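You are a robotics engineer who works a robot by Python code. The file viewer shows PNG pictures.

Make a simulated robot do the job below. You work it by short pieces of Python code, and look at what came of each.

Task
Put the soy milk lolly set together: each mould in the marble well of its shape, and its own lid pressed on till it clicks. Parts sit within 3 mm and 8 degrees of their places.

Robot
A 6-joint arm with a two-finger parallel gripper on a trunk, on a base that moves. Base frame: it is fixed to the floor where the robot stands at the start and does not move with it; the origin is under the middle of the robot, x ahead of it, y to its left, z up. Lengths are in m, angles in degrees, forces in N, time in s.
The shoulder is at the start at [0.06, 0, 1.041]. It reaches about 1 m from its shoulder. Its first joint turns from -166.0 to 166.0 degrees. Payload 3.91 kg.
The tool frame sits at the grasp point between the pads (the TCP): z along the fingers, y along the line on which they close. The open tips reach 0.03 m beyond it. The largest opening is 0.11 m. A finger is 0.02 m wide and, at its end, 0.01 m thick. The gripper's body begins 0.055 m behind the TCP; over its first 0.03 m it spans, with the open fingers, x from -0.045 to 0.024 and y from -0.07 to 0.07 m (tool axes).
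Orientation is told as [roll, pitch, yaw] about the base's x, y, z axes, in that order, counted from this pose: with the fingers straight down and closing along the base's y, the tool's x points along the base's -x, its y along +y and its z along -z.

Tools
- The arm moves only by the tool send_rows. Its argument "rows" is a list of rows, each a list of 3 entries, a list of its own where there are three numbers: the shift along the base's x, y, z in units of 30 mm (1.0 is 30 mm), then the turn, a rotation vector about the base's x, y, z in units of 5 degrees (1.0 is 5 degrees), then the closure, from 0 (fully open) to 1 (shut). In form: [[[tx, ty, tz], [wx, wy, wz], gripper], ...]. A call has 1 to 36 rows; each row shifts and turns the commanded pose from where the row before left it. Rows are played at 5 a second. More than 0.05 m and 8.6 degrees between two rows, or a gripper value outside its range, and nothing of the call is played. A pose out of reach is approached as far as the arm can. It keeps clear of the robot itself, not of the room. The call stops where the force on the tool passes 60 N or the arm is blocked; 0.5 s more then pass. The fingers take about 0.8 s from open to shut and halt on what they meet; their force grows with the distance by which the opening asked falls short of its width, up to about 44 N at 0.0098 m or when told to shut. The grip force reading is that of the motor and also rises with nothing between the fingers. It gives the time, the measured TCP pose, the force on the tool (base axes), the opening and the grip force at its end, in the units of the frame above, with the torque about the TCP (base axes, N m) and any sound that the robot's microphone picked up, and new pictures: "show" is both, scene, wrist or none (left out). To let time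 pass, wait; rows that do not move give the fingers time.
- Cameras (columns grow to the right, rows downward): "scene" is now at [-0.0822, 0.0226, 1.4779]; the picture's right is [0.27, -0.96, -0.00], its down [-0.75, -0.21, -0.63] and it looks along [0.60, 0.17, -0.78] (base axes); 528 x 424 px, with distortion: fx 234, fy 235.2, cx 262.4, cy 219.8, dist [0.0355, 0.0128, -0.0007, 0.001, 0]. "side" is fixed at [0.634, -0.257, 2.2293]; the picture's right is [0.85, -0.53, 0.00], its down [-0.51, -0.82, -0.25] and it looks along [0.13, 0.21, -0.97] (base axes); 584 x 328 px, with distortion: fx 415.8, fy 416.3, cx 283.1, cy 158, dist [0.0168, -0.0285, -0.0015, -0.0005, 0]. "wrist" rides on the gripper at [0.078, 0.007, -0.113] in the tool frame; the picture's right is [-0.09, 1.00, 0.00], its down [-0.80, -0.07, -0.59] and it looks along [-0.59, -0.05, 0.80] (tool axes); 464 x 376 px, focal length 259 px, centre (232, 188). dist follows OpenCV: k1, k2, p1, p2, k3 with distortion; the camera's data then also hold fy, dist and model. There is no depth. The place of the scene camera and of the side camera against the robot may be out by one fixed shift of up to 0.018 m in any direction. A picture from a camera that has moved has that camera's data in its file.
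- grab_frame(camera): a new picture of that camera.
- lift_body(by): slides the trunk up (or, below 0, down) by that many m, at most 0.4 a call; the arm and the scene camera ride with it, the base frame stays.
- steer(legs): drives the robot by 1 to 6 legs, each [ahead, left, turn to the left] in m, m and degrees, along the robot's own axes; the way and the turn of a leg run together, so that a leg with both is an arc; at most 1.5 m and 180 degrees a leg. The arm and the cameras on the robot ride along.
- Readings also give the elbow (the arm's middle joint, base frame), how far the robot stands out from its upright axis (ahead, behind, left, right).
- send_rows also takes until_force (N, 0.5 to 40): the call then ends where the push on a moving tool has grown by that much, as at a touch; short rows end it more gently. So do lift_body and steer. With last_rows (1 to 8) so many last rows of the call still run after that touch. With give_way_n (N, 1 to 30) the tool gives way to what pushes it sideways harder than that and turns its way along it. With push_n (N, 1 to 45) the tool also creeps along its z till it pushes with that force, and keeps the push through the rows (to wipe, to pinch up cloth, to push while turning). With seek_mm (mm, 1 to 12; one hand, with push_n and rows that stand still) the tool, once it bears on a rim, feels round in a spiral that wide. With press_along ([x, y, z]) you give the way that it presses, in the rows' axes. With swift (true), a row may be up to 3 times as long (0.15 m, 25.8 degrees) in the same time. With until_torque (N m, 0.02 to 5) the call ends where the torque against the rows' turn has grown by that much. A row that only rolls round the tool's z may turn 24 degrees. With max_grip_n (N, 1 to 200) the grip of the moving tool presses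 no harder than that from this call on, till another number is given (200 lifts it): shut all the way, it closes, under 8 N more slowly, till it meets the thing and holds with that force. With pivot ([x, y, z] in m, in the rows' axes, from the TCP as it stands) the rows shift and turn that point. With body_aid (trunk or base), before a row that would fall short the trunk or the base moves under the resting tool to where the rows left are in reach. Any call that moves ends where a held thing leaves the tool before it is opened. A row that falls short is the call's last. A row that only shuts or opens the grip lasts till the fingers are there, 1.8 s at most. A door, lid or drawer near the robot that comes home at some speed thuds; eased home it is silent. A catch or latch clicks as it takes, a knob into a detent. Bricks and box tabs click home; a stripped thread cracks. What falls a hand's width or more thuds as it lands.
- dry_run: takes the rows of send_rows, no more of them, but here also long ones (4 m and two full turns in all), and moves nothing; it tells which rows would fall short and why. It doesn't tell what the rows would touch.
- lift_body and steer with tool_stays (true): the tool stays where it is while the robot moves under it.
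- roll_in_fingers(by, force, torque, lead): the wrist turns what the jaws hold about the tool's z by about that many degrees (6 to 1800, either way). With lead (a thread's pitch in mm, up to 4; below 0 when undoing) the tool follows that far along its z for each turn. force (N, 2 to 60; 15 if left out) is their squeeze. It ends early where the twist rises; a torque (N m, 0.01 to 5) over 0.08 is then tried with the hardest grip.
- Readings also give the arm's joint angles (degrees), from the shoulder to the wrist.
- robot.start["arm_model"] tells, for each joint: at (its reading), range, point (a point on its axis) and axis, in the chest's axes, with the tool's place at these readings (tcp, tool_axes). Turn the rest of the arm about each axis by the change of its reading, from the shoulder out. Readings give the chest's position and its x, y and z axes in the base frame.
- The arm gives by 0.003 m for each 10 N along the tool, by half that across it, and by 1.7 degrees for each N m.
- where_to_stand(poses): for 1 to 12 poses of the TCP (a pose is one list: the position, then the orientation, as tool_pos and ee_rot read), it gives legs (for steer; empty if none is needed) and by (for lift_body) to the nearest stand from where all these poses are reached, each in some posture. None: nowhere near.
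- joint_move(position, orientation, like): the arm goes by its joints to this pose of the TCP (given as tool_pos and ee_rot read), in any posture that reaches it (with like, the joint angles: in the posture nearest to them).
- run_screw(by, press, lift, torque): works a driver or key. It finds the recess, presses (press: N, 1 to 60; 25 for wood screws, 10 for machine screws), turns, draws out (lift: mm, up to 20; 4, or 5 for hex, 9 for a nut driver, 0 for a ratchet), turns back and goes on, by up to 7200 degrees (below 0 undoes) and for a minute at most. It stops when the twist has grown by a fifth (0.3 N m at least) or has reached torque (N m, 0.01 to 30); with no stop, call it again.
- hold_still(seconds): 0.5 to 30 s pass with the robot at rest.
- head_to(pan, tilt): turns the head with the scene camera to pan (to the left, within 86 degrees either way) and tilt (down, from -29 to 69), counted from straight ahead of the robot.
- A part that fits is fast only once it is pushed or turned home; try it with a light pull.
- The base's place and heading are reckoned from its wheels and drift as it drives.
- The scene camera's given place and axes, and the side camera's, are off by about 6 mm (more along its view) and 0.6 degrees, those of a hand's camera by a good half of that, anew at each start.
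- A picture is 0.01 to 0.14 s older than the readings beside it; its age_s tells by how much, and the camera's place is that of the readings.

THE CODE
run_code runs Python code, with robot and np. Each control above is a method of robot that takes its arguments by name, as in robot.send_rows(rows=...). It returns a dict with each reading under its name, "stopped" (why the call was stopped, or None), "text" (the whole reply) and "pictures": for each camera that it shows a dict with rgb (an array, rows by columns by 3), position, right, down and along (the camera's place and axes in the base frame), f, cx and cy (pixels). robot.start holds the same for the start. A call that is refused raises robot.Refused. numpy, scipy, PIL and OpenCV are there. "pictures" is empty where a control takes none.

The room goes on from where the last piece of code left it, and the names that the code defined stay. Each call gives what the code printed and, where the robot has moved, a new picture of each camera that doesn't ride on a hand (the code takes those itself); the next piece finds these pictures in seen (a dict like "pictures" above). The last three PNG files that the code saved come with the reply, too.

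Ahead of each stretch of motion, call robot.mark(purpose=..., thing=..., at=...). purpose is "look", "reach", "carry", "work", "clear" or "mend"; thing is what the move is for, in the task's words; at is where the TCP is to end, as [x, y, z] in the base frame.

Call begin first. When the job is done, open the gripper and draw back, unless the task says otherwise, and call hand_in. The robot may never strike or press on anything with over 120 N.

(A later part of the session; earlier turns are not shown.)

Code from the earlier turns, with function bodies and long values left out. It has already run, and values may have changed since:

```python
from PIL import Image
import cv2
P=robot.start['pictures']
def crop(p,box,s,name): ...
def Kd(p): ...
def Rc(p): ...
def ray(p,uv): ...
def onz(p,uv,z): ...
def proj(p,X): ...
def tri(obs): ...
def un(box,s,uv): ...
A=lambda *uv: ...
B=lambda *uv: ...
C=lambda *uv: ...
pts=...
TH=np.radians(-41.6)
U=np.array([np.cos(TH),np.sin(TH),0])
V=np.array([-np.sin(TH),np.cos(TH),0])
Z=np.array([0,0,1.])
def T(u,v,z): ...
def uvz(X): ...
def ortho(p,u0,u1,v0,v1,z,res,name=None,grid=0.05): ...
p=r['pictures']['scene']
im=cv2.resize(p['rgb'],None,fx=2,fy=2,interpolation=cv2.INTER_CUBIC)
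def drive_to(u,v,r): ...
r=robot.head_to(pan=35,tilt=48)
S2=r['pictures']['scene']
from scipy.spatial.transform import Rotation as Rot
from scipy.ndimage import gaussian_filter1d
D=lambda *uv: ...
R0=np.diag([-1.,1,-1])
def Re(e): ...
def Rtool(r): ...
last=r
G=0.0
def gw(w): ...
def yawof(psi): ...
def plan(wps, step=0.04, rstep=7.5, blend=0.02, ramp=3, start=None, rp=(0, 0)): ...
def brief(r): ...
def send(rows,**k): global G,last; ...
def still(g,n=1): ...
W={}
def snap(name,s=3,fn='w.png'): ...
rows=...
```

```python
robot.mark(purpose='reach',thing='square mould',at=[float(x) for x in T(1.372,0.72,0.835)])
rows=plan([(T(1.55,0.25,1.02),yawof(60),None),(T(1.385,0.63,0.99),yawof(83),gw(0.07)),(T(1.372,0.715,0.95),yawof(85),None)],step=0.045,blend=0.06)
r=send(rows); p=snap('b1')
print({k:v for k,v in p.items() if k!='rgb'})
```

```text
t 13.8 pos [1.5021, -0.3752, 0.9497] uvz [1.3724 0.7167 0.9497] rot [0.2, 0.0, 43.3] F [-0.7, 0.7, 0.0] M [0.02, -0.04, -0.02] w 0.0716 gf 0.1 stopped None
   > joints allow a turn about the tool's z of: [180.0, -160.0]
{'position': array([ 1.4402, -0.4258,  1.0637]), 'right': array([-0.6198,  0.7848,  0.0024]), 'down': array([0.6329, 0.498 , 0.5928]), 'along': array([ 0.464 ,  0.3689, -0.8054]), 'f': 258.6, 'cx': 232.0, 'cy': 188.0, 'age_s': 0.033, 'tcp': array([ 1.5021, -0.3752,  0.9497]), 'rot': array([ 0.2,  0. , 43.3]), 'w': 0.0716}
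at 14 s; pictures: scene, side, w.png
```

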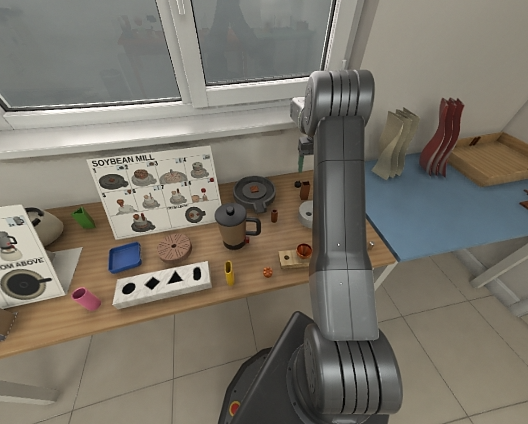

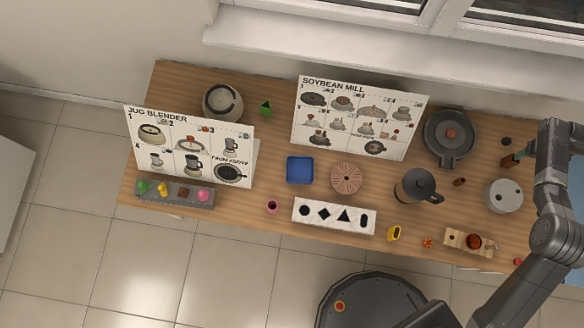

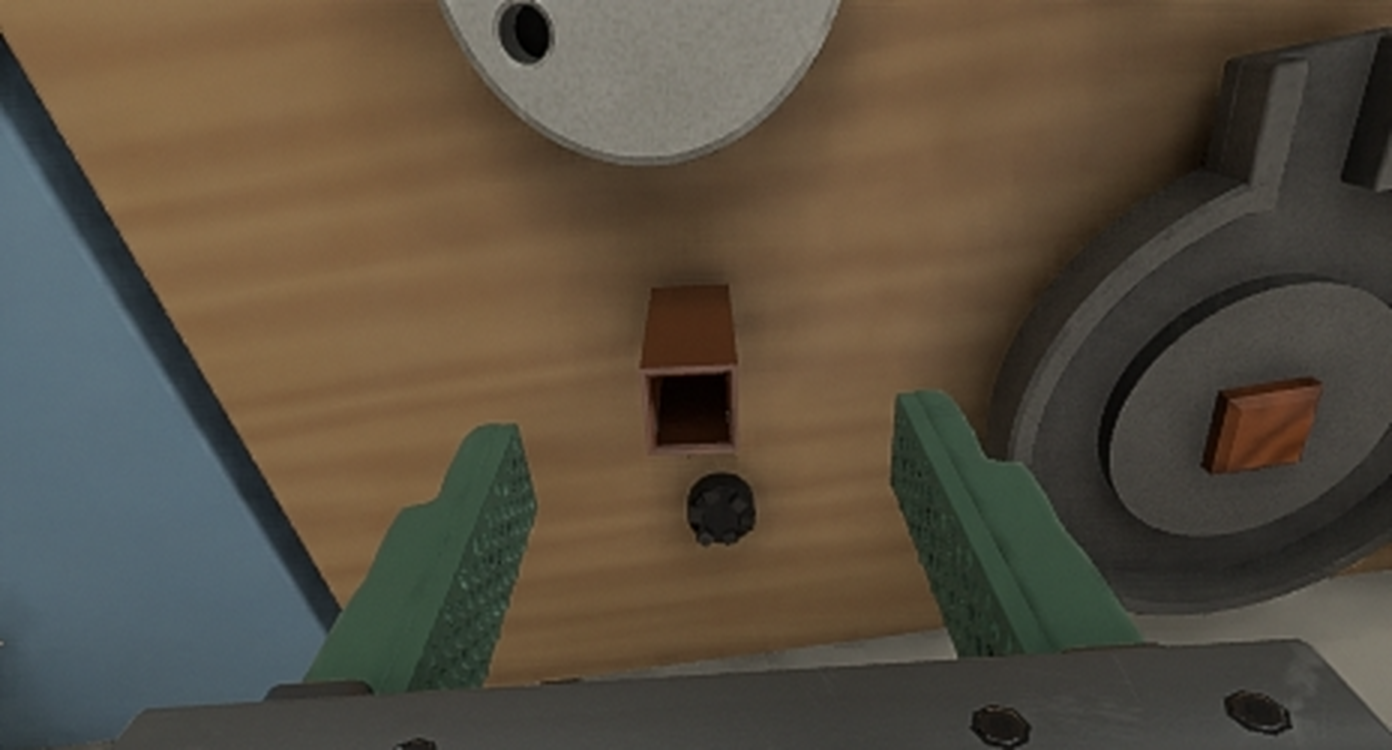

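```python
def w3(*uv): return un((0,0),3,uv)
for z in (0.83,0.84,0.85):
    c=np.array([uvz(onz(p,w3(*uv),z)) for uv in [(640,369),(738,365),(737,451),(649,455)]])
    print(z,c.mean(0),[round(float(np.linalg.norm(c[i]-c[(i+1)%4])),4) for i in range(4)],[round(float(np.degrees(np.arctan2(*(c[i]-c[(i+1)%4])[[1,0]]))),1) for i in range(4)])
def toolcam(p):
    R=Re(p['rot']).as_matrix()@R0
    q=dict(p); q['position']=R.T@(p['position']-p['tcp'])
    for k in ('right','down','along'): q[k]=R.T@p[k]
    return q
q=toolcam(p); print({k:q[k] for k in ('position','right','down','along')})
for uv in [(516,423),(538,505),(896,395),(890,480)]:
    print(onz(q,w3(*uv),0.03))
p0=dict(P['wrist']); p0['tcp']=np.array(robot.start['tool_pos']); p0['rot']=np.array(robot.start['ee_rot']); W['s']=p0; p0['w']=0.1098
q0=toolcam(p0); print({k:q0[k] for k in ('position','right','down','along')})
crop(p,(140,110,340,240),7,'a.png'); crop(p0,(100,110,380,240),5,'b.png')
```

```text
0.83 [1.3803 0.7456 0.83  ] [0.0309, 0.0303, 0.0298, 0.0305] [-7.7, -98.9, 172.7, 83.1]
0.84 [1.3794 0.741  0.84  ] [0.0296, 0.029, 0.0285, 0.0292] [-7.7, -98.9, 172.7, 83.1]
0.85 [1.3785 0.7364 0.85  ] [0.0282, 0.0277, 0.0272, 0.0279] [-7.7, -98.9, 172.7, 83.1]
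{'position': array([ 0.0798,  0.006 , -0.114 ]), 'right': array([-0.0872,  0.9962,  0.0011]), 'down': array([-0.8021, -0.0696, -0.593 ]), 'along': array([-0.5907, -0.0526,  0.8052])}
[ 0.013  -0.0369  0.03  ]
[-0.0067 -0.0365  0.03  ]
[0.0124 0.0396 0.03  ]
[-0.007   0.0396  0.03  ]
{'position': array([ 0.0786,  0.004 , -0.1146]), 'right': array([-0.0905,  0.9958, -0.0004]), 'down': array([-0.8008, -0.0731, -0.5945]), 'along': array([-0.5921, -0.0535,  0.804 ])}
at 14 s; pictures: a.png, b.png
```

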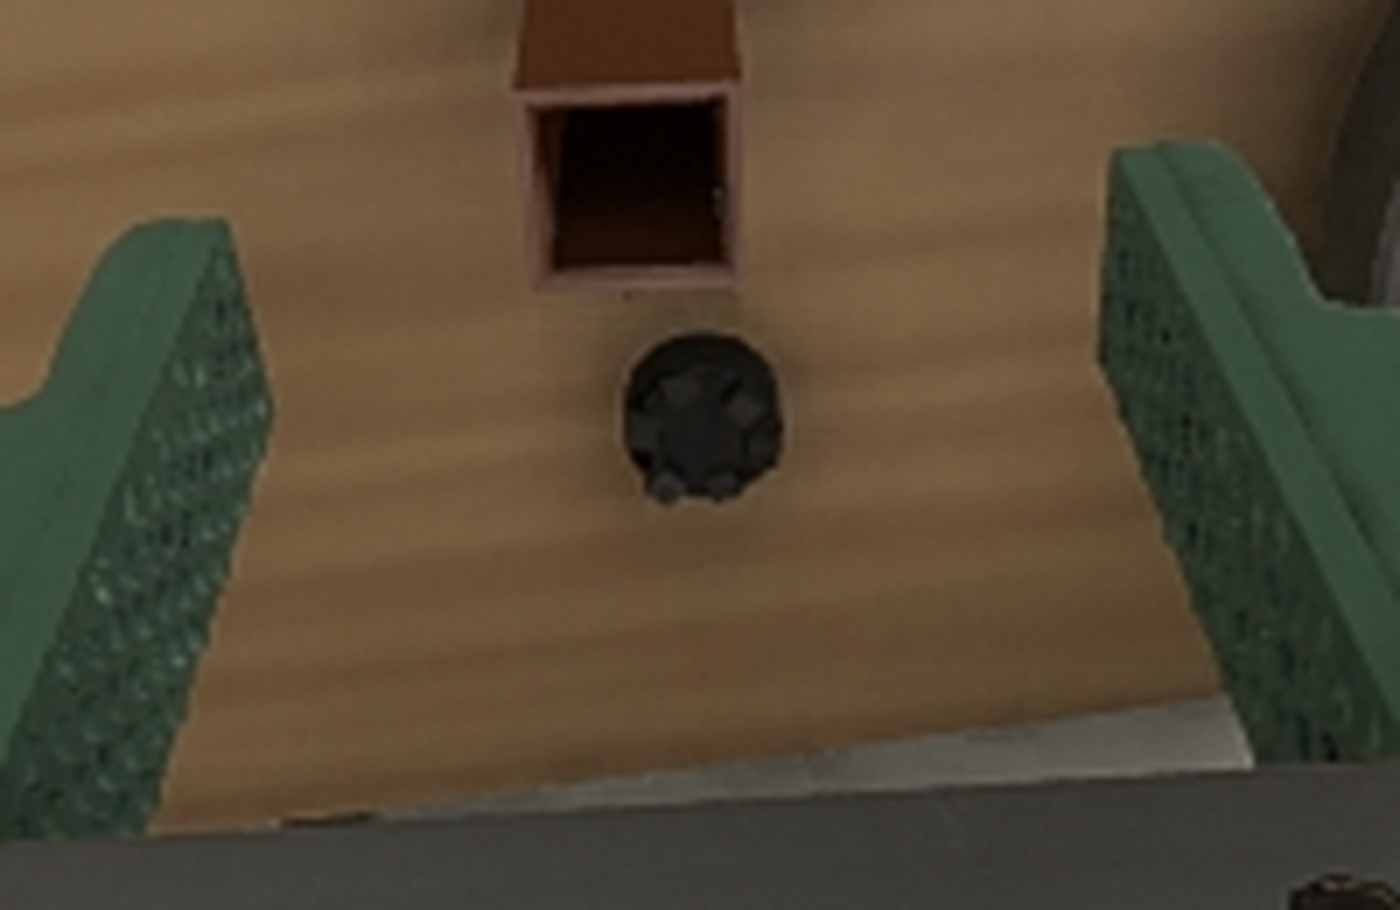

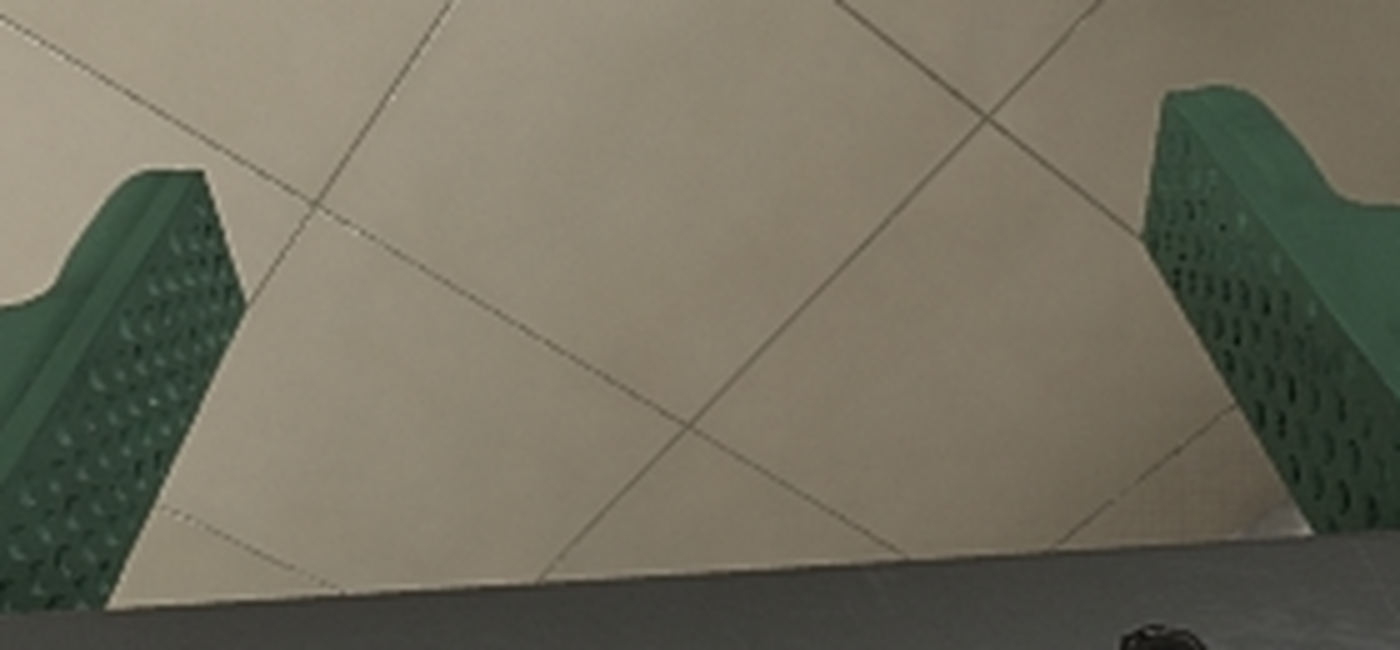

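```python
for uv in [(204,171),(246,305),(1166,92),(1143,238)]: print(onz(q0,un((100,110),5,uv),0.03))
for uv in [(226,218),(275,412),(1113,150),(1098,358)]: print(onz(q,un((140,110),7,uv),0.03))
r=send(plan([(T(1.379,0.742,0.885),yawof(82.3),gw(0.06))],step=0.03)); p=snap('b2')
q=toolcam(p); print({k:q[k] for k in ('position','right','down','along')})
crop(p,(140,90,340,220),7,'a.png')
```

```text
[ 0.011  -0.0588  0.03  ]
[-0.0086 -0.0592  0.03  ]
[0.0108 0.058  0.03  ]
[-0.0091  0.0579  0.03  ]
[ 0.013  -0.0368  0.03  ]
[-0.007  -0.0367  0.03  ]
[0.0127 0.0397 0.03  ]
[-0.0078  0.0397  0.03  ]
t 15.8 pos [1.5221, -0.3593, 0.8859] uvz [1.3768 0.7419 0.8859] rot [-0.5, 0.1, 41.0] F [-0.9, 0.0, 0.4] M [-0.01, 0.01, -0.04] w 0.0597 gf 0.0 stopped None
   > joints allow a turn about the tool's z of: [170.0, -160.0]
{'position': array([ 0.0813,  0.0045, -0.1137]), 'right': array([-0.0899,  0.9959, -0.0014]), 'down': array([-0.8006, -0.073 , -0.5947]), 'along': array([-0.5924, -0.0524,  0.804 ])}
at 16 s; pictures: scene, side, w.png, a.png
```

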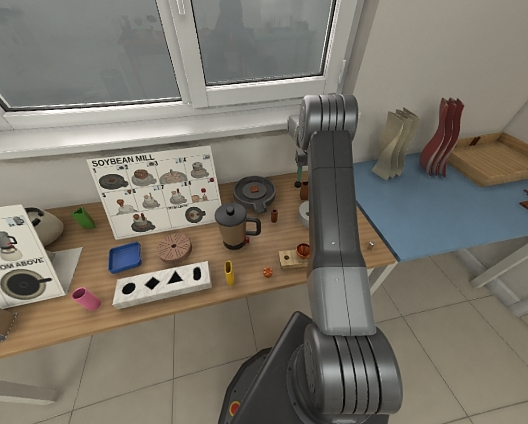

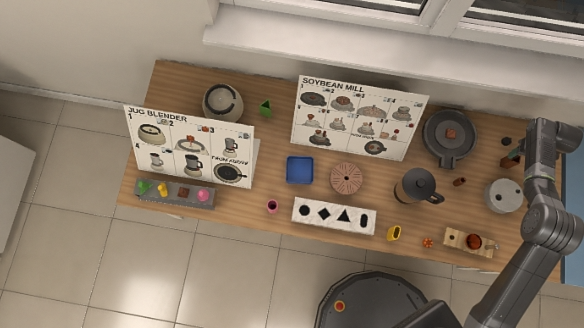

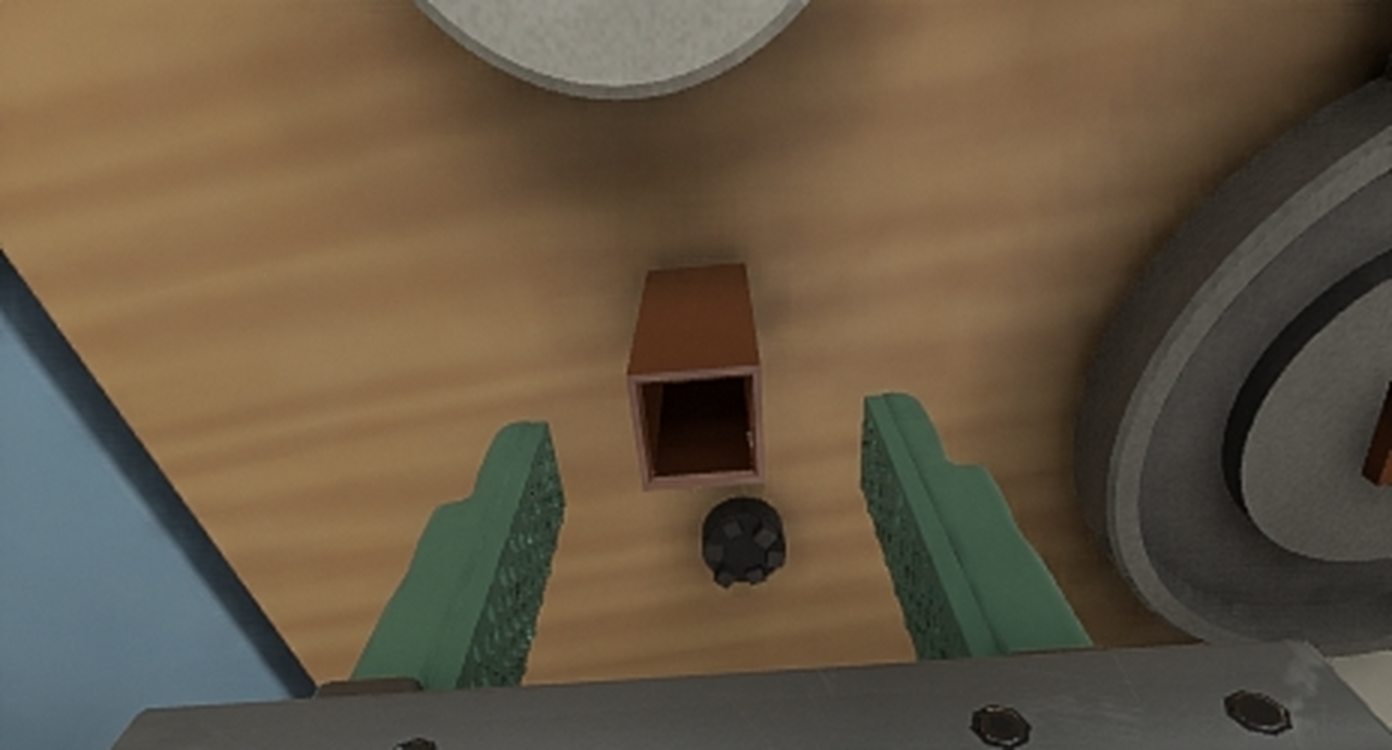

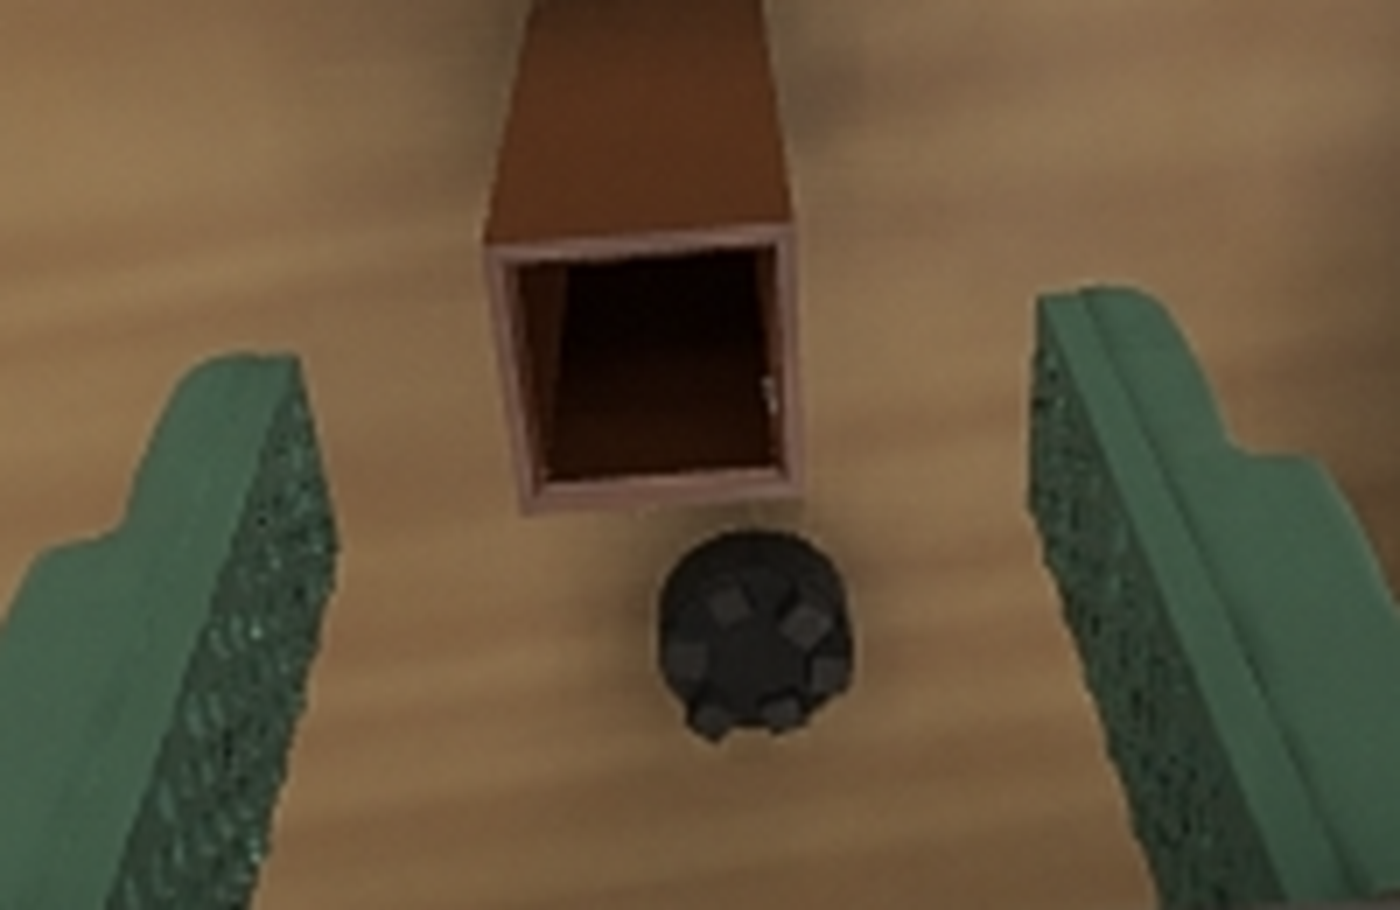

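```python
from scipy.optimize import least_squares
from scipy.ndimage import map_coordinates
AM=robot.start['arm_model']
def fk(r):
    Rm=np.eye(3); t=np.zeros(3)
    for a0,a,pt,ax in zip(AM['at'],r['joint angles'],AM['point'],AM['axis']):
        ax=np.array(ax); n=np.linalg.norm(ax)
        if n<.5: continue
        Ri=Rot.from_rotvec(ax/n*np.radians(a-a0)).as_matrix(); ti=np.array(pt)-Ri@np.array(pt)
        t=Rm@ti+t; Rm=Rm@Ri
    Cm=np.array(r['chest axes']).T
    pos=np.array(r['chest position'])+Cm@(Rm@np.array(AM['tcp'])+t)
    Rt=Cm@Rm@np.array(AM['tool_axes']).T
    return pos,Rot.from_matrix(Rt@R0).as_euler('xyz',degrees=True)
print(fk(last),last['tool_pos'],last['ee_rot'])
g=robot.grab_frame(camera='wrist'); print(g.keys()); print(g['text']); print({k:v for k,v in g['pictures']['wrist'].items() if k!='rgb'}); print({k:v for k,v in p.items() if k!='rgb'})
def shape(kind,s,n=12):
    # returns points, outward normals (2D); s: size (across flats / diameter / (width,length))
    if kind=='round':
        a=np.linspace(0,2*np.pi,4*n,endpoint=False); N=np.c_[np.cos(a),np.sin(a)]; return N*s[0]/2,N
    if kind in('sq','tri'):
        m=4 if kind=='sq' else 3; Ps=[];Ns=[]; ap=s[0]/2; h=ap*np.tan(np.pi/m)
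        for i in range(m):
            a=np.pi+2*np.pi*i/m; nn=np.array([np.cos(a),np.sin(a)]); tt=np.array([-nn[1],nn[0]])
            for f in np.linspace(-.8,.8,n): Ps.append(nn*ap+tt*h*f); Ns.append(nn)
        return np.array(Ps),np.array(Ns)
    if kind=='oval':
        rr=s[0]/2; h=s[1]/2-rr; Ps=[];Ns=[]
        for sg in(1,-1):
            for a in np.linspace(-80,80,n):
                nn=sg*np.array([np.cos(np.radians(a)),np.sin(np.radians(a))]); Ps.append(nn*rr+[sg*h,0]); Ns.append(nn)
            for f in np.linspace(.9,-.9,n): Ps.append([sg*h*f,sg*rr]); Ns.append([0,sg])
        return np.array(Ps),np.array(Ns)
def outline(kind,x,z,n=12):
    Ps,Ns=shape(kind,x[3:],n); a=np.radians(x[2]); M=np.array([[np.cos(a),-np.sin(a)],[np.sin(a),np.cos(a)]])
    Ps=Ps@M.T+x[:2]; Ns=Ns@M.T
    return Ps[:,:1]*U+Ps[:,1:]*V+z*Z, Ns[:,:1]*U+Ns[:,1:]*V
def edges(p,X,N,rng,feat,sign):
    a=proj(p,X); tg=proj(p,X+np.cross(Z,N)*1e-4)-a; tg/=np.linalg.norm(tg,axis=1)[:,None]
    nn=np.c_[tg[:,1],-tg[:,0]]; nn*=np.sign(((proj(p,X+N*1e-4)-a)*nn).sum(1))[:,None]
    ts=np.arange(-rng-1.5,rng+1.51,.1); im=feat(p['rgb'].astype(float))
    if im.ndim==2: im=im[...,None]
    pr=0
    for o in(-.7,0,.7):
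        Q=a[:,None]+ts[None,:,None]*nn[:,None]+o*tg[:,None]
        pr=pr+np.stack([map_coordinates(im[...,c],[Q[...,1],Q[...,0]],order=1,mode='nearest') for c in range(im.shape[2])],-1)
    g=gaussian_filter1d(pr,5,axis=1,order=1)
    g=np.linalg.norm(g,axis=2) if sign==0 else sign*g[...,0]
    g[:,np.abs(ts)>rng]=-1e9; i=g.argmax(1)
    return a+ts[i][:,None]*nn,nn,g.max(1)
lum=lambda im:im.mean(2); col=lambda im:im
def fit(p,kind,x0,z,feat=lum,sign=1,rngs=(5,3,2),fix=(),mask=None,quiet=False):
    x=np.array(x0,float); free=[i for i in range(len(x)) if i not in fix and not(kind=='round' and i==2)]
    for rng in rngs:
        X,N=outline(kind,x,z); E,nn,st=edges(p,X,N,rng,feat,sign)
        ok=(E[:,0]>1)&(E[:,0]<p['rgb'].shape[1]-2)&(E[:,1]>1)
        if mask is not None: ok&=mask(X,N,E)
        ok&=st>0.25*np.median(st[ok])
        def f(y):
            xx=x.copy(); xx[free]=y
            return ((proj(p,outline(kind,xx,z)[0])-E)*nn).sum(1)[ok]
        s=least_squares(f,x[free],loss='cauchy',f_scale=.4,x_scale=[1 if i==2 else 1e-3 for i in free]); x[free]=s.x
    if not quiet: print(kind,'z',z,'x',x,'n',ok.sum(),'med',round(float(np.median(abs(s.fun))),2))
    fit.E=E[ok]; fit.nn=nn[ok]; fit.ok=ok
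    return x
def show(p,sets,name='a.png',box=None,s=None):
    pp=[proj(p,X) if np.shape(X)[1]==3 else np.array(X) for X in sets]
    if box is None:
        al=np.vstack(pp); box=(max(0,int(al[:,0].min())-25),max(0,int(al[:,1].min())-25),min(p['rgb'].shape[1],int(al[:,0].max())+25),min(p['rgb'].shape[0],int(al[:,1].max())+25))
    s=s or max(2,min(9,1200//(box[2]-box[0]),900//(box[3]-box[1])))
    im=Image.fromarray(p['rgb']).crop(box); im=np.array(im.resize((im.width*s,im.height*s),Image.BICUBIC))
    for k,a in enumerate(pp):
        for x,y in a: cv2.circle(im,(int(round((x-box[0]+.5)*s-.5)),int(round((y-box[1]+.5)*s-.5))),2,[(0,255,255),(255,255,0),(255,0,0),(0,0,255),(255,0,255)][k%5],-1)
    Image.fromarray(im).save(name); return box,s
for z in(.83,.84,.85):
    for k in('b1','b2'):
        c=uvz(onz(W[k],w3(692,411) if k=='b1' else w3(698,428),z))
        x=fit(W[k],'sq',[c[0],c[1],82,0.024],z)
x=fit(W['b2'],'sq',[1.379,.741,82,0.024],.84)
xo=fit(W['b2'],'sq',[*x[:3],0.030],.84,feat=col,sign=0,rngs=(2,1.5))
show(W['b2'],[outline('sq',x,.84)[0],outline('sq',xo,.84)[0],outline('sq',xo,.76)[0]])
```

```text
(array([ 1.5223, -0.3593,  0.8852]), array([-0.449 ,  0.0978, 40.9918])) [1.5221, -0.3593, 0.8859] [-0.5, 0.1, 41.0]
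dict_keys(['stopped', 'text', 'taken', 'pictures'])
taken
{'position': array([ 1.4573, -0.4084,  0.9997]), 'right': array([-0.5855,  0.8106, -0.0074]), 'down': array([0.6495, 0.4747, 0.5939]), 'along': array([ 0.485 ,  0.3429, -0.8045]), 'f': 258.6, 'cx': 232.0, 'cy': 188.0, 'age_s': 0.043}
{'position': array([ 1.4573, -0.4084,  0.9997]), 'right': array([-0.5855,  0.8106, -0.0074]), 'down': array([0.6495, 0.4747, 0.5939]), 'along': array([ 0.485 ,  0.3429, -0.8045]), 'f': 258.6, 'cx': 232.0, 'cy': 188.0, 'age_s': 0.043, 'tcp': array([ 1.5221, -0.3593,  0.8859]), 'rot': array([-0.5,  0.1, 41. ]), 'w': 0.0597}
sq z 0.83 x [ 1.3796  0.7451 82.0559  0.0249] n 48 med 0.12
sq z 0.83 x [ 1.381   0.7441 82.2285  0.0253] n 48 med 0.25
sq z 0.84 x [ 1.3788  0.7405 82.027   0.0238] n 48 med 0.11
sq z 0.84 x [ 1.3798  0.7392 82.1402  0.0239] n 48 med 0.25
sq z 0.85 x [ 1.3779  0.7359 81.9778  0.0228] n 48 med 0.11
sq z 0.85 x [ 1.3781  0.7352 82.1433  0.0238] n 48 med 0.3
sq z 0.84 x [ 1.3798  0.7392 82.2119  0.0238] n 48 med 0.25
sq z 0.84 x [ 1.3793  0.7402 82.4182  0.0291] n 46 med 0.18
at 16 s; pictures: a.png
```

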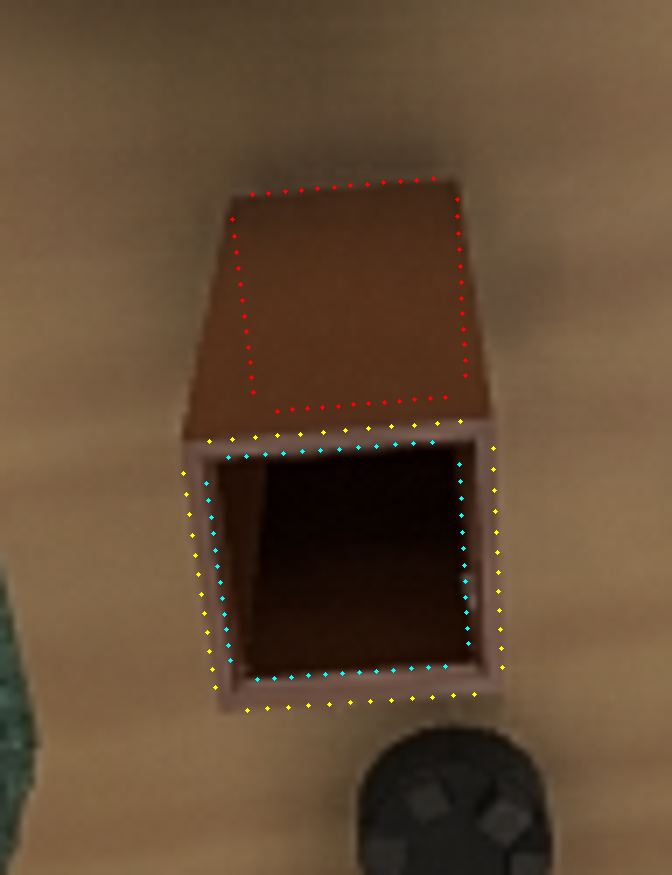

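```python
CAM0=dict(position=np.array([.078,.007,-.113]),right=q0['right'],down=q0['down'],along=q0['along'],f=258.6,cx=232.,cy=188.)
def tc(p):
    q=dict(p); q.update(CAM0); return q
for k,box,s,uvs in [('s',(100,110),5,[(204,171),(246,305),(1166,92),(1143,238)]),('b1',(140,110),7,[(226,218),(275,412),(1113,150),(1098,358)]),('b2',(140,90),7,[(298,355),(341,545),(1037,297),(1028,507)])]:
    c=np.array([onz(CAM0,un(box,s,uv),0.03) for uv in uvs]); print(k,W[k]['w'],c.mean(0),(c[2:,1]-c[:2,1]),c[0,0]-c[1,0],c[2,0]-c[3,0])
    for uv,sg in zip(uvs,(-1,-1,1,1)):
        o,v=ray(CAM0,un(box,s,uv)); print('   ',o+v*(sg*W[k]['w']/2+0.0025-o[1])/v[1])
# finger long edges (b2)
for uv,sg in [((105,905),-1),((255,905),-1),((1335,895),1),((1160,905),1)]:
    o,v=ray(CAM0,un((140,90),7,uv)); print('edge',o+v*(sg*0.0597/2+0.0025-o[1])/v[1])
xo1=fit(W['b1'],'sq',[1.3788,.7405,82,0.029],.84,feat=col,sign=0,rngs=(1.2,1))
```

```text
s 0.1098 [0.0013 0.0025 0.03  ] [0.1156 0.1157] 0.0194343375958434 0.019664914363535457
    [ 0.0142 -0.0524  0.0236]
    [-0.0039 -0.0524  0.0229]
    [0.0147 0.0574 0.022 ]
    [-0.0041  0.0574  0.0224]
b1 0.0716 [0.0011 0.0024 0.03  ] [0.0761 0.0759] 0.019858960082863156 0.020349935079375464
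    [ 0.015  -0.0333  0.0224]
    [-0.0038 -0.0333  0.0224]
    [0.0152 0.0383 0.0207]
    [-0.004   0.0383  0.0211]
b2 0.0597 [0.001  0.0024 0.03  ] [0.0634 0.0633] 0.019376187286287788 0.020671063106229542
    [ 0.0148 -0.0274  0.0223]
    [-0.0036 -0.0274  0.0223]
    [0.0152 0.0324 0.0207]
    [-0.0043  0.0324  0.021 ]
edge [ 0.015  -0.0274 -0.0431]
edge [-0.0046 -0.0274 -0.0224]
edge [ 0.0205  0.0324 -0.0541]
edge [-0.0042  0.0324 -0.0285]
sq z 0.84 x [ 1.3788  0.7394 82.6055  0.0263] n 48 med 0.1
at 16 s; pictures: none, as the robot has not moved
```

```python
Rm0=Rot.from_matrix(np.array([CAM0['right'],CAM0['down'],CAM0['along']]).T)
MOUNT=dict(t=np.array([.078-.003,.007-.0025,-.113-.002]),R=Rm0.as_matrix())
def fm(p,M=None):
    M=M or MOUNT; R=Re(p['rot']).as_matrix()@R0; q=dict(p); q['position']=p['tcp']+R@M['t']
    q['right'],q['down'],q['along']=(R@M['R']).T; return q
x=fit(fm(W['b2']),'sq',[1.376,.746,82.3,0.024],.841)
xo=fit(fm(W['b2']),'sq',[*x[:3],0.0295],.841,feat=col,sign=0,rngs=(2,1.5))
tgt=T(xo[0],xo[1],0.839)
robot.mark(purpose='reach',thing='square mould',at=[float(v) for v in tgt])
rows=plan([(tgt,yawof(xo[2]),gw(0.052))],step=0.025)
r=send(rows+still(rows[-1][2])+still(1.0),max_grip_n=28); p=snap('b3')
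```

```text
sq z 0.841 x [ 1.3794  0.7458 82.4126  0.0239] n 48 med 0.27
sq z 0.841 x [ 1.38    0.7465 82.4775  0.029 ] n 47 med 0.28
t 19.2 pos [1.5278, -0.3606, 0.8387] uvz [1.3819 0.7447 0.8387] rot [0.3, 0.1, 40.6] F [-0.6, -0.4, -0.1] M [0.0, 0.02, 0.01] w 0.0002 gf 0.7 stopped None
   > mean force: [0.1, -0.01, -0.05]
   > joints allow a turn about the tool's z of: [170.0, -160.0]
at 19 s; pictures: scene, side, w.png
```

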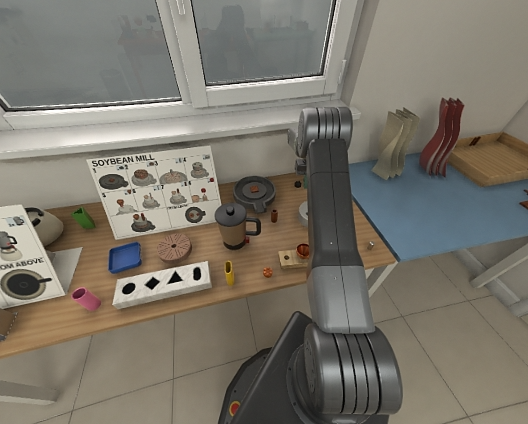

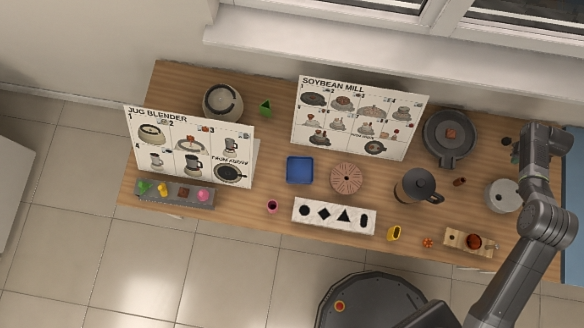

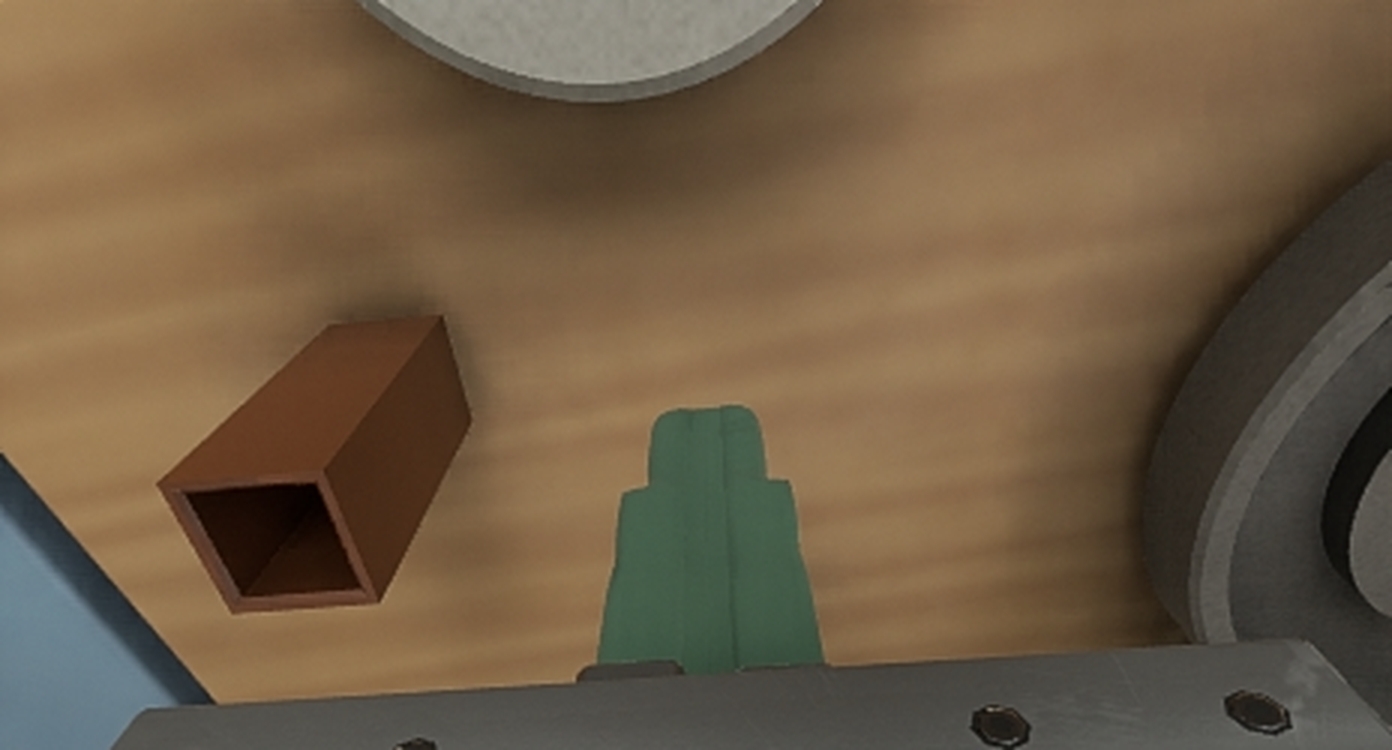

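```python
q=toolcam(p); print({k:q[k] for k in ('position','right','down','along')}); print(fk(last))
p=snap('b4')
for pp in (p,fm(p)):
    c=uvz(onz(pp,w3(277,545),.841))
    x=fit(pp,'sq',[c[0],c[1],82.3,0.024],.841)
    xo=fit(pp,'sq',[*x[:3],0.0295],.841,feat=col,sign=0,rngs=(2,1.5))
show(pp,[outline('sq',x,.841)[0],outline('sq',xo,.841)[0],outline('sq',xo,.761)[0]])
sd=robot.grab_frame(camera='side')['pictures']['side']
dif=np.abs(sd['rgb'].astype(int)-P['side']['rgb'].astype(int)).sum(2).clip(0,255).astype(np.uint8)
crop(np.dstack([dif]*3),(0,0,584,328),2,'b.png')
```

```text
{'position': array([ 0.0792,  0.0061, -0.1138]), 'right': array([-0.0874,  0.9962, -0.0029]), 'down': array([-0.8005, -0.0721, -0.595 ]), 'along': array([-0.593 , -0.0498,  0.8037])}
(array([ 1.5267, -0.3589,  0.8375]), array([ 0.3171,  0.239 , 40.613 ]))
sq z 0.841 x [ 1.4553  0.7277 82.0402  0.0262] n 47 med 0.11
sq z 0.841 x [ 1.4544  0.7287 82.113   0.0281] n 48 med 0.13
sq z 0.841 x [ 1.459   0.7319 81.9169  0.0266] n 47 med 0.09
sq z 0.841 x [ 1.459   0.7319 81.8824  0.0266] n 48 med 0.09
at 19 s; pictures: w.png, a.png, b.png
```

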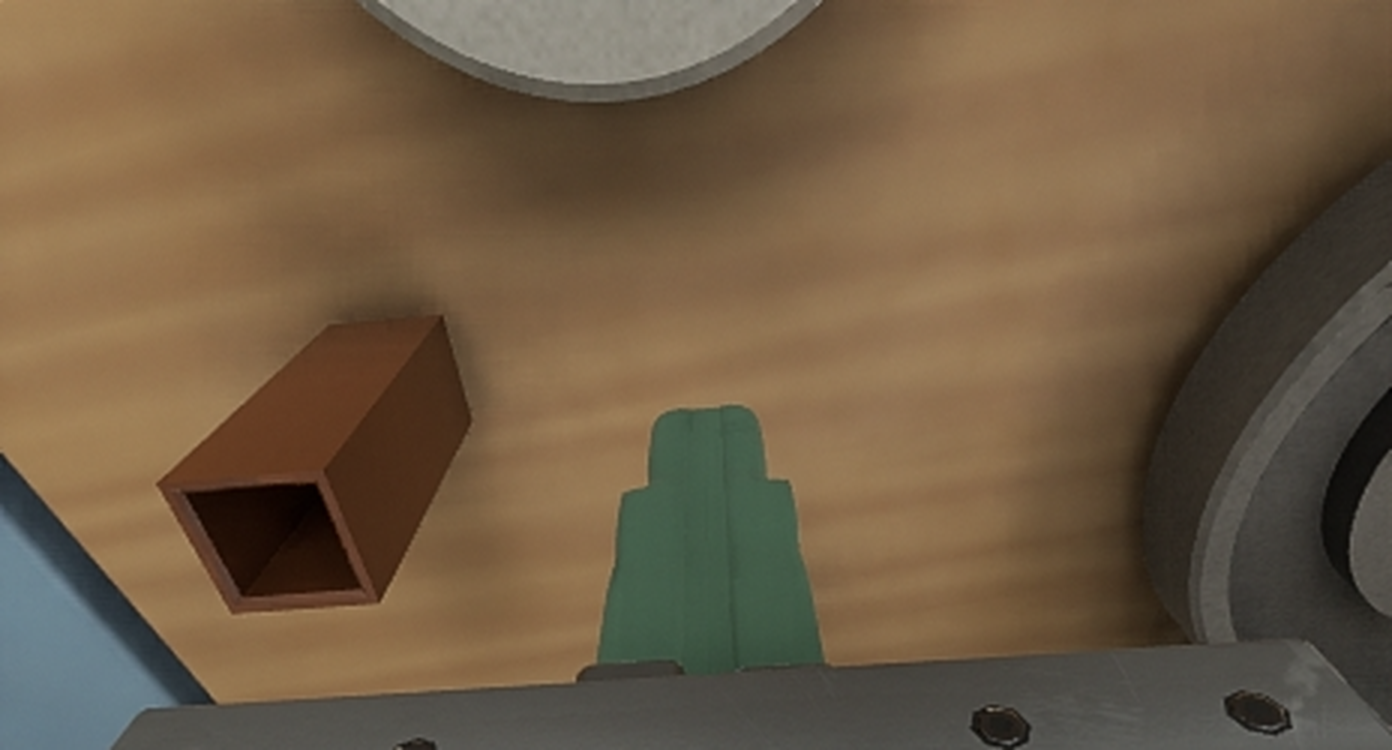

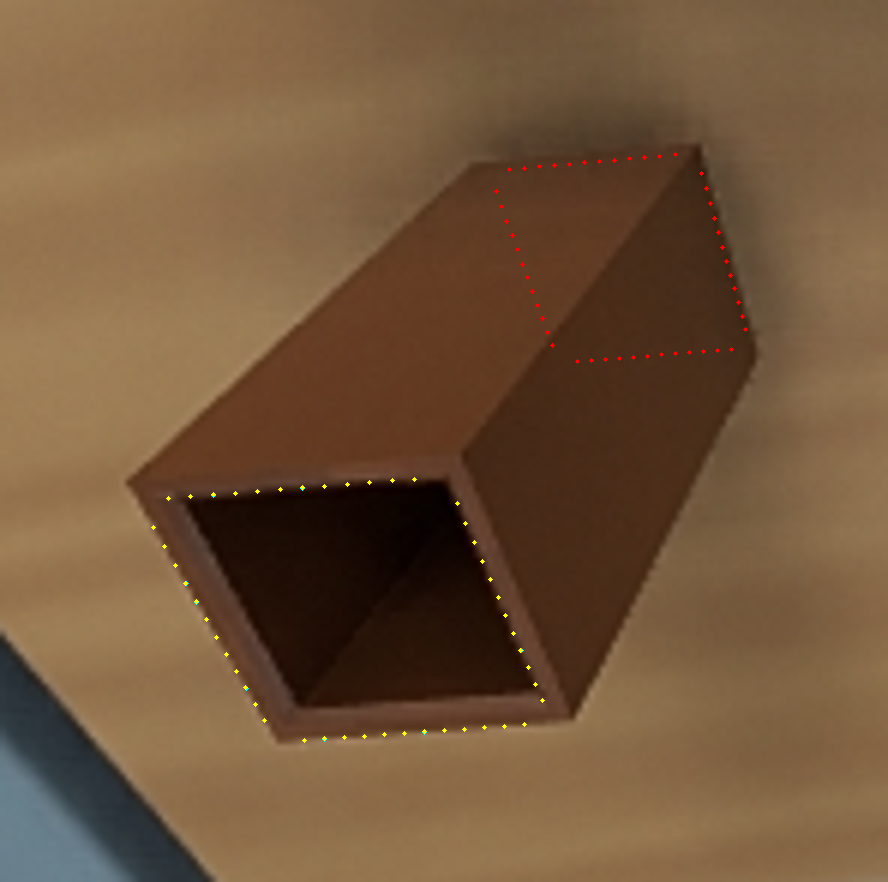

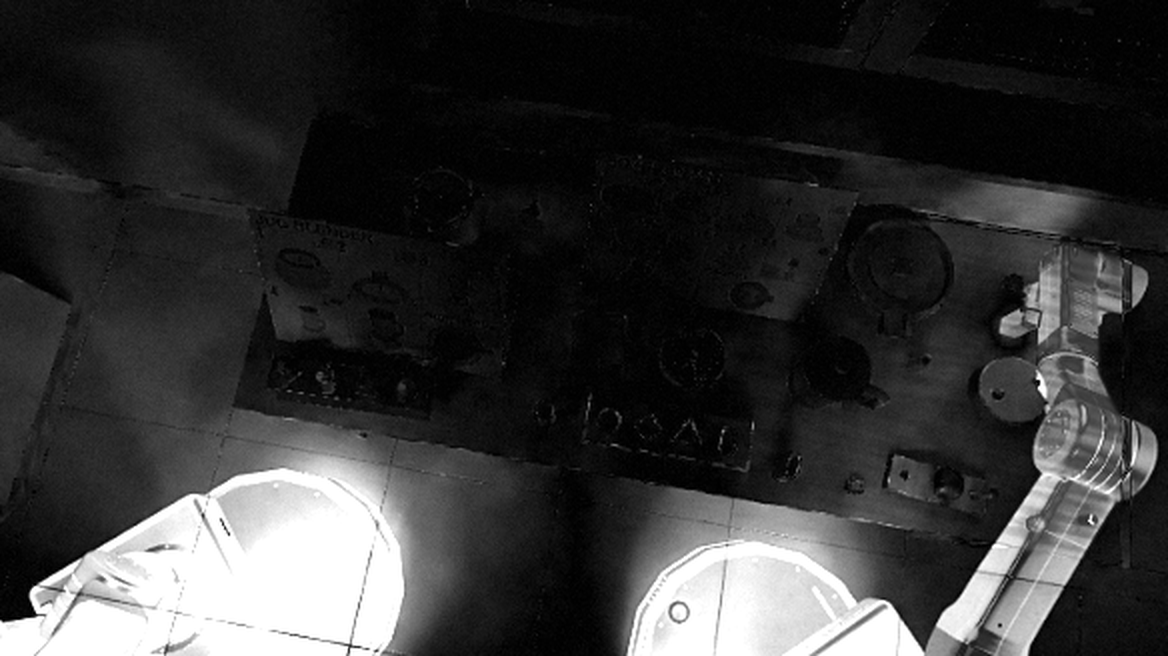

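```python
CMD=dict(tool_pos=T(1.3818,0.7449,0.8384),ee_rot=np.array([0.3,0.0,40.65]))
LOG=[]
_plan=plan
def plan(wps,**k): return _plan(wps,start=k.pop('start',CMD),**k)
def after(rows,s=None):
    s=s or CMD; pos=np.array(s['tool_pos'],float); R=Re(s['ee_rot'])
    for a,b,_ in rows: pos=pos+0.03*np.array(a); R=Rot.from_rotvec(5*np.array(b,float),degrees=True)*R
    return dict(tool_pos=pos,ee_rot=R.as_euler('xyz',degrees=True))
def send(rows,**k):
    global last,G,CMD
    r=robot.send_rows(rows=rows,**k); last=r; G=rows[-1][2]; CMD=after(rows); brief(r)
    print('   read-cmd',uvz(np.array(r['tool_pos'])-CMD['tool_pos'])*1000,np.array(r['ee_rot'])-CMD['ee_rot'])
    LOG.append((dict(CMD),r)); return r
_snap=snap
def snap(name,**k):
    p=_snap(name,**k); p['cmd']=dict(CMD); p['fk']=fk(last); return p
def mark(pu,th,at): robot.mark(purpose=pu,thing=th,at=[round(float(v),4) for v in at])
tgt=T(1.4572,0.7305,0.839)
mark('mend','square mould',tgt)
rows=plan([(T(1.390,0.743,0.892),None,gw(0.025)),(T(1.4572,0.7305,0.895),yawof(82),gw(0.062)),(tgt,None,gw(0.06))],step=0.03,blend=0.009,ramp=2)
for i in range(len(rows)): print(uvz(after(rows[:i+1])['tool_pos']),round(0.11*(1-rows[i][2]),3))
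print(robot.dry_run(rows=rows)['text'])
r=send(rows); p=snap('b5')
```

```text
[1.3841 0.7444 0.8531] 0.007
[1.3891 0.7432 0.8819] 0.021
[1.4099 0.7393 0.8928] 0.036
[1.439  0.7339 0.8941] 0.052
[1.4568 0.7306 0.8832] 0.061
[1.4572 0.7305 0.8539] 0.061
[1.4572 0.7305 0.839 ] 0.06
every row is in reach
t 21.0 pos [1.5748, -0.4209, 0.84] uvz [1.4571 0.7308 0.84  ] rot [-0.1, 0.0, 40.6] F [-0.7, -0.2, -0.4] M [0.02, 0.0, 0.0] w 0.0614 gf 0.0 stopped None
   > joints allow a turn about the tool's z of: [180.0, -160.0]
   read-cmd [-0.121   0.3028  1.    ] [-0.1  0.   0.2]
at 21 s; pictures: scene, side, w.png
```

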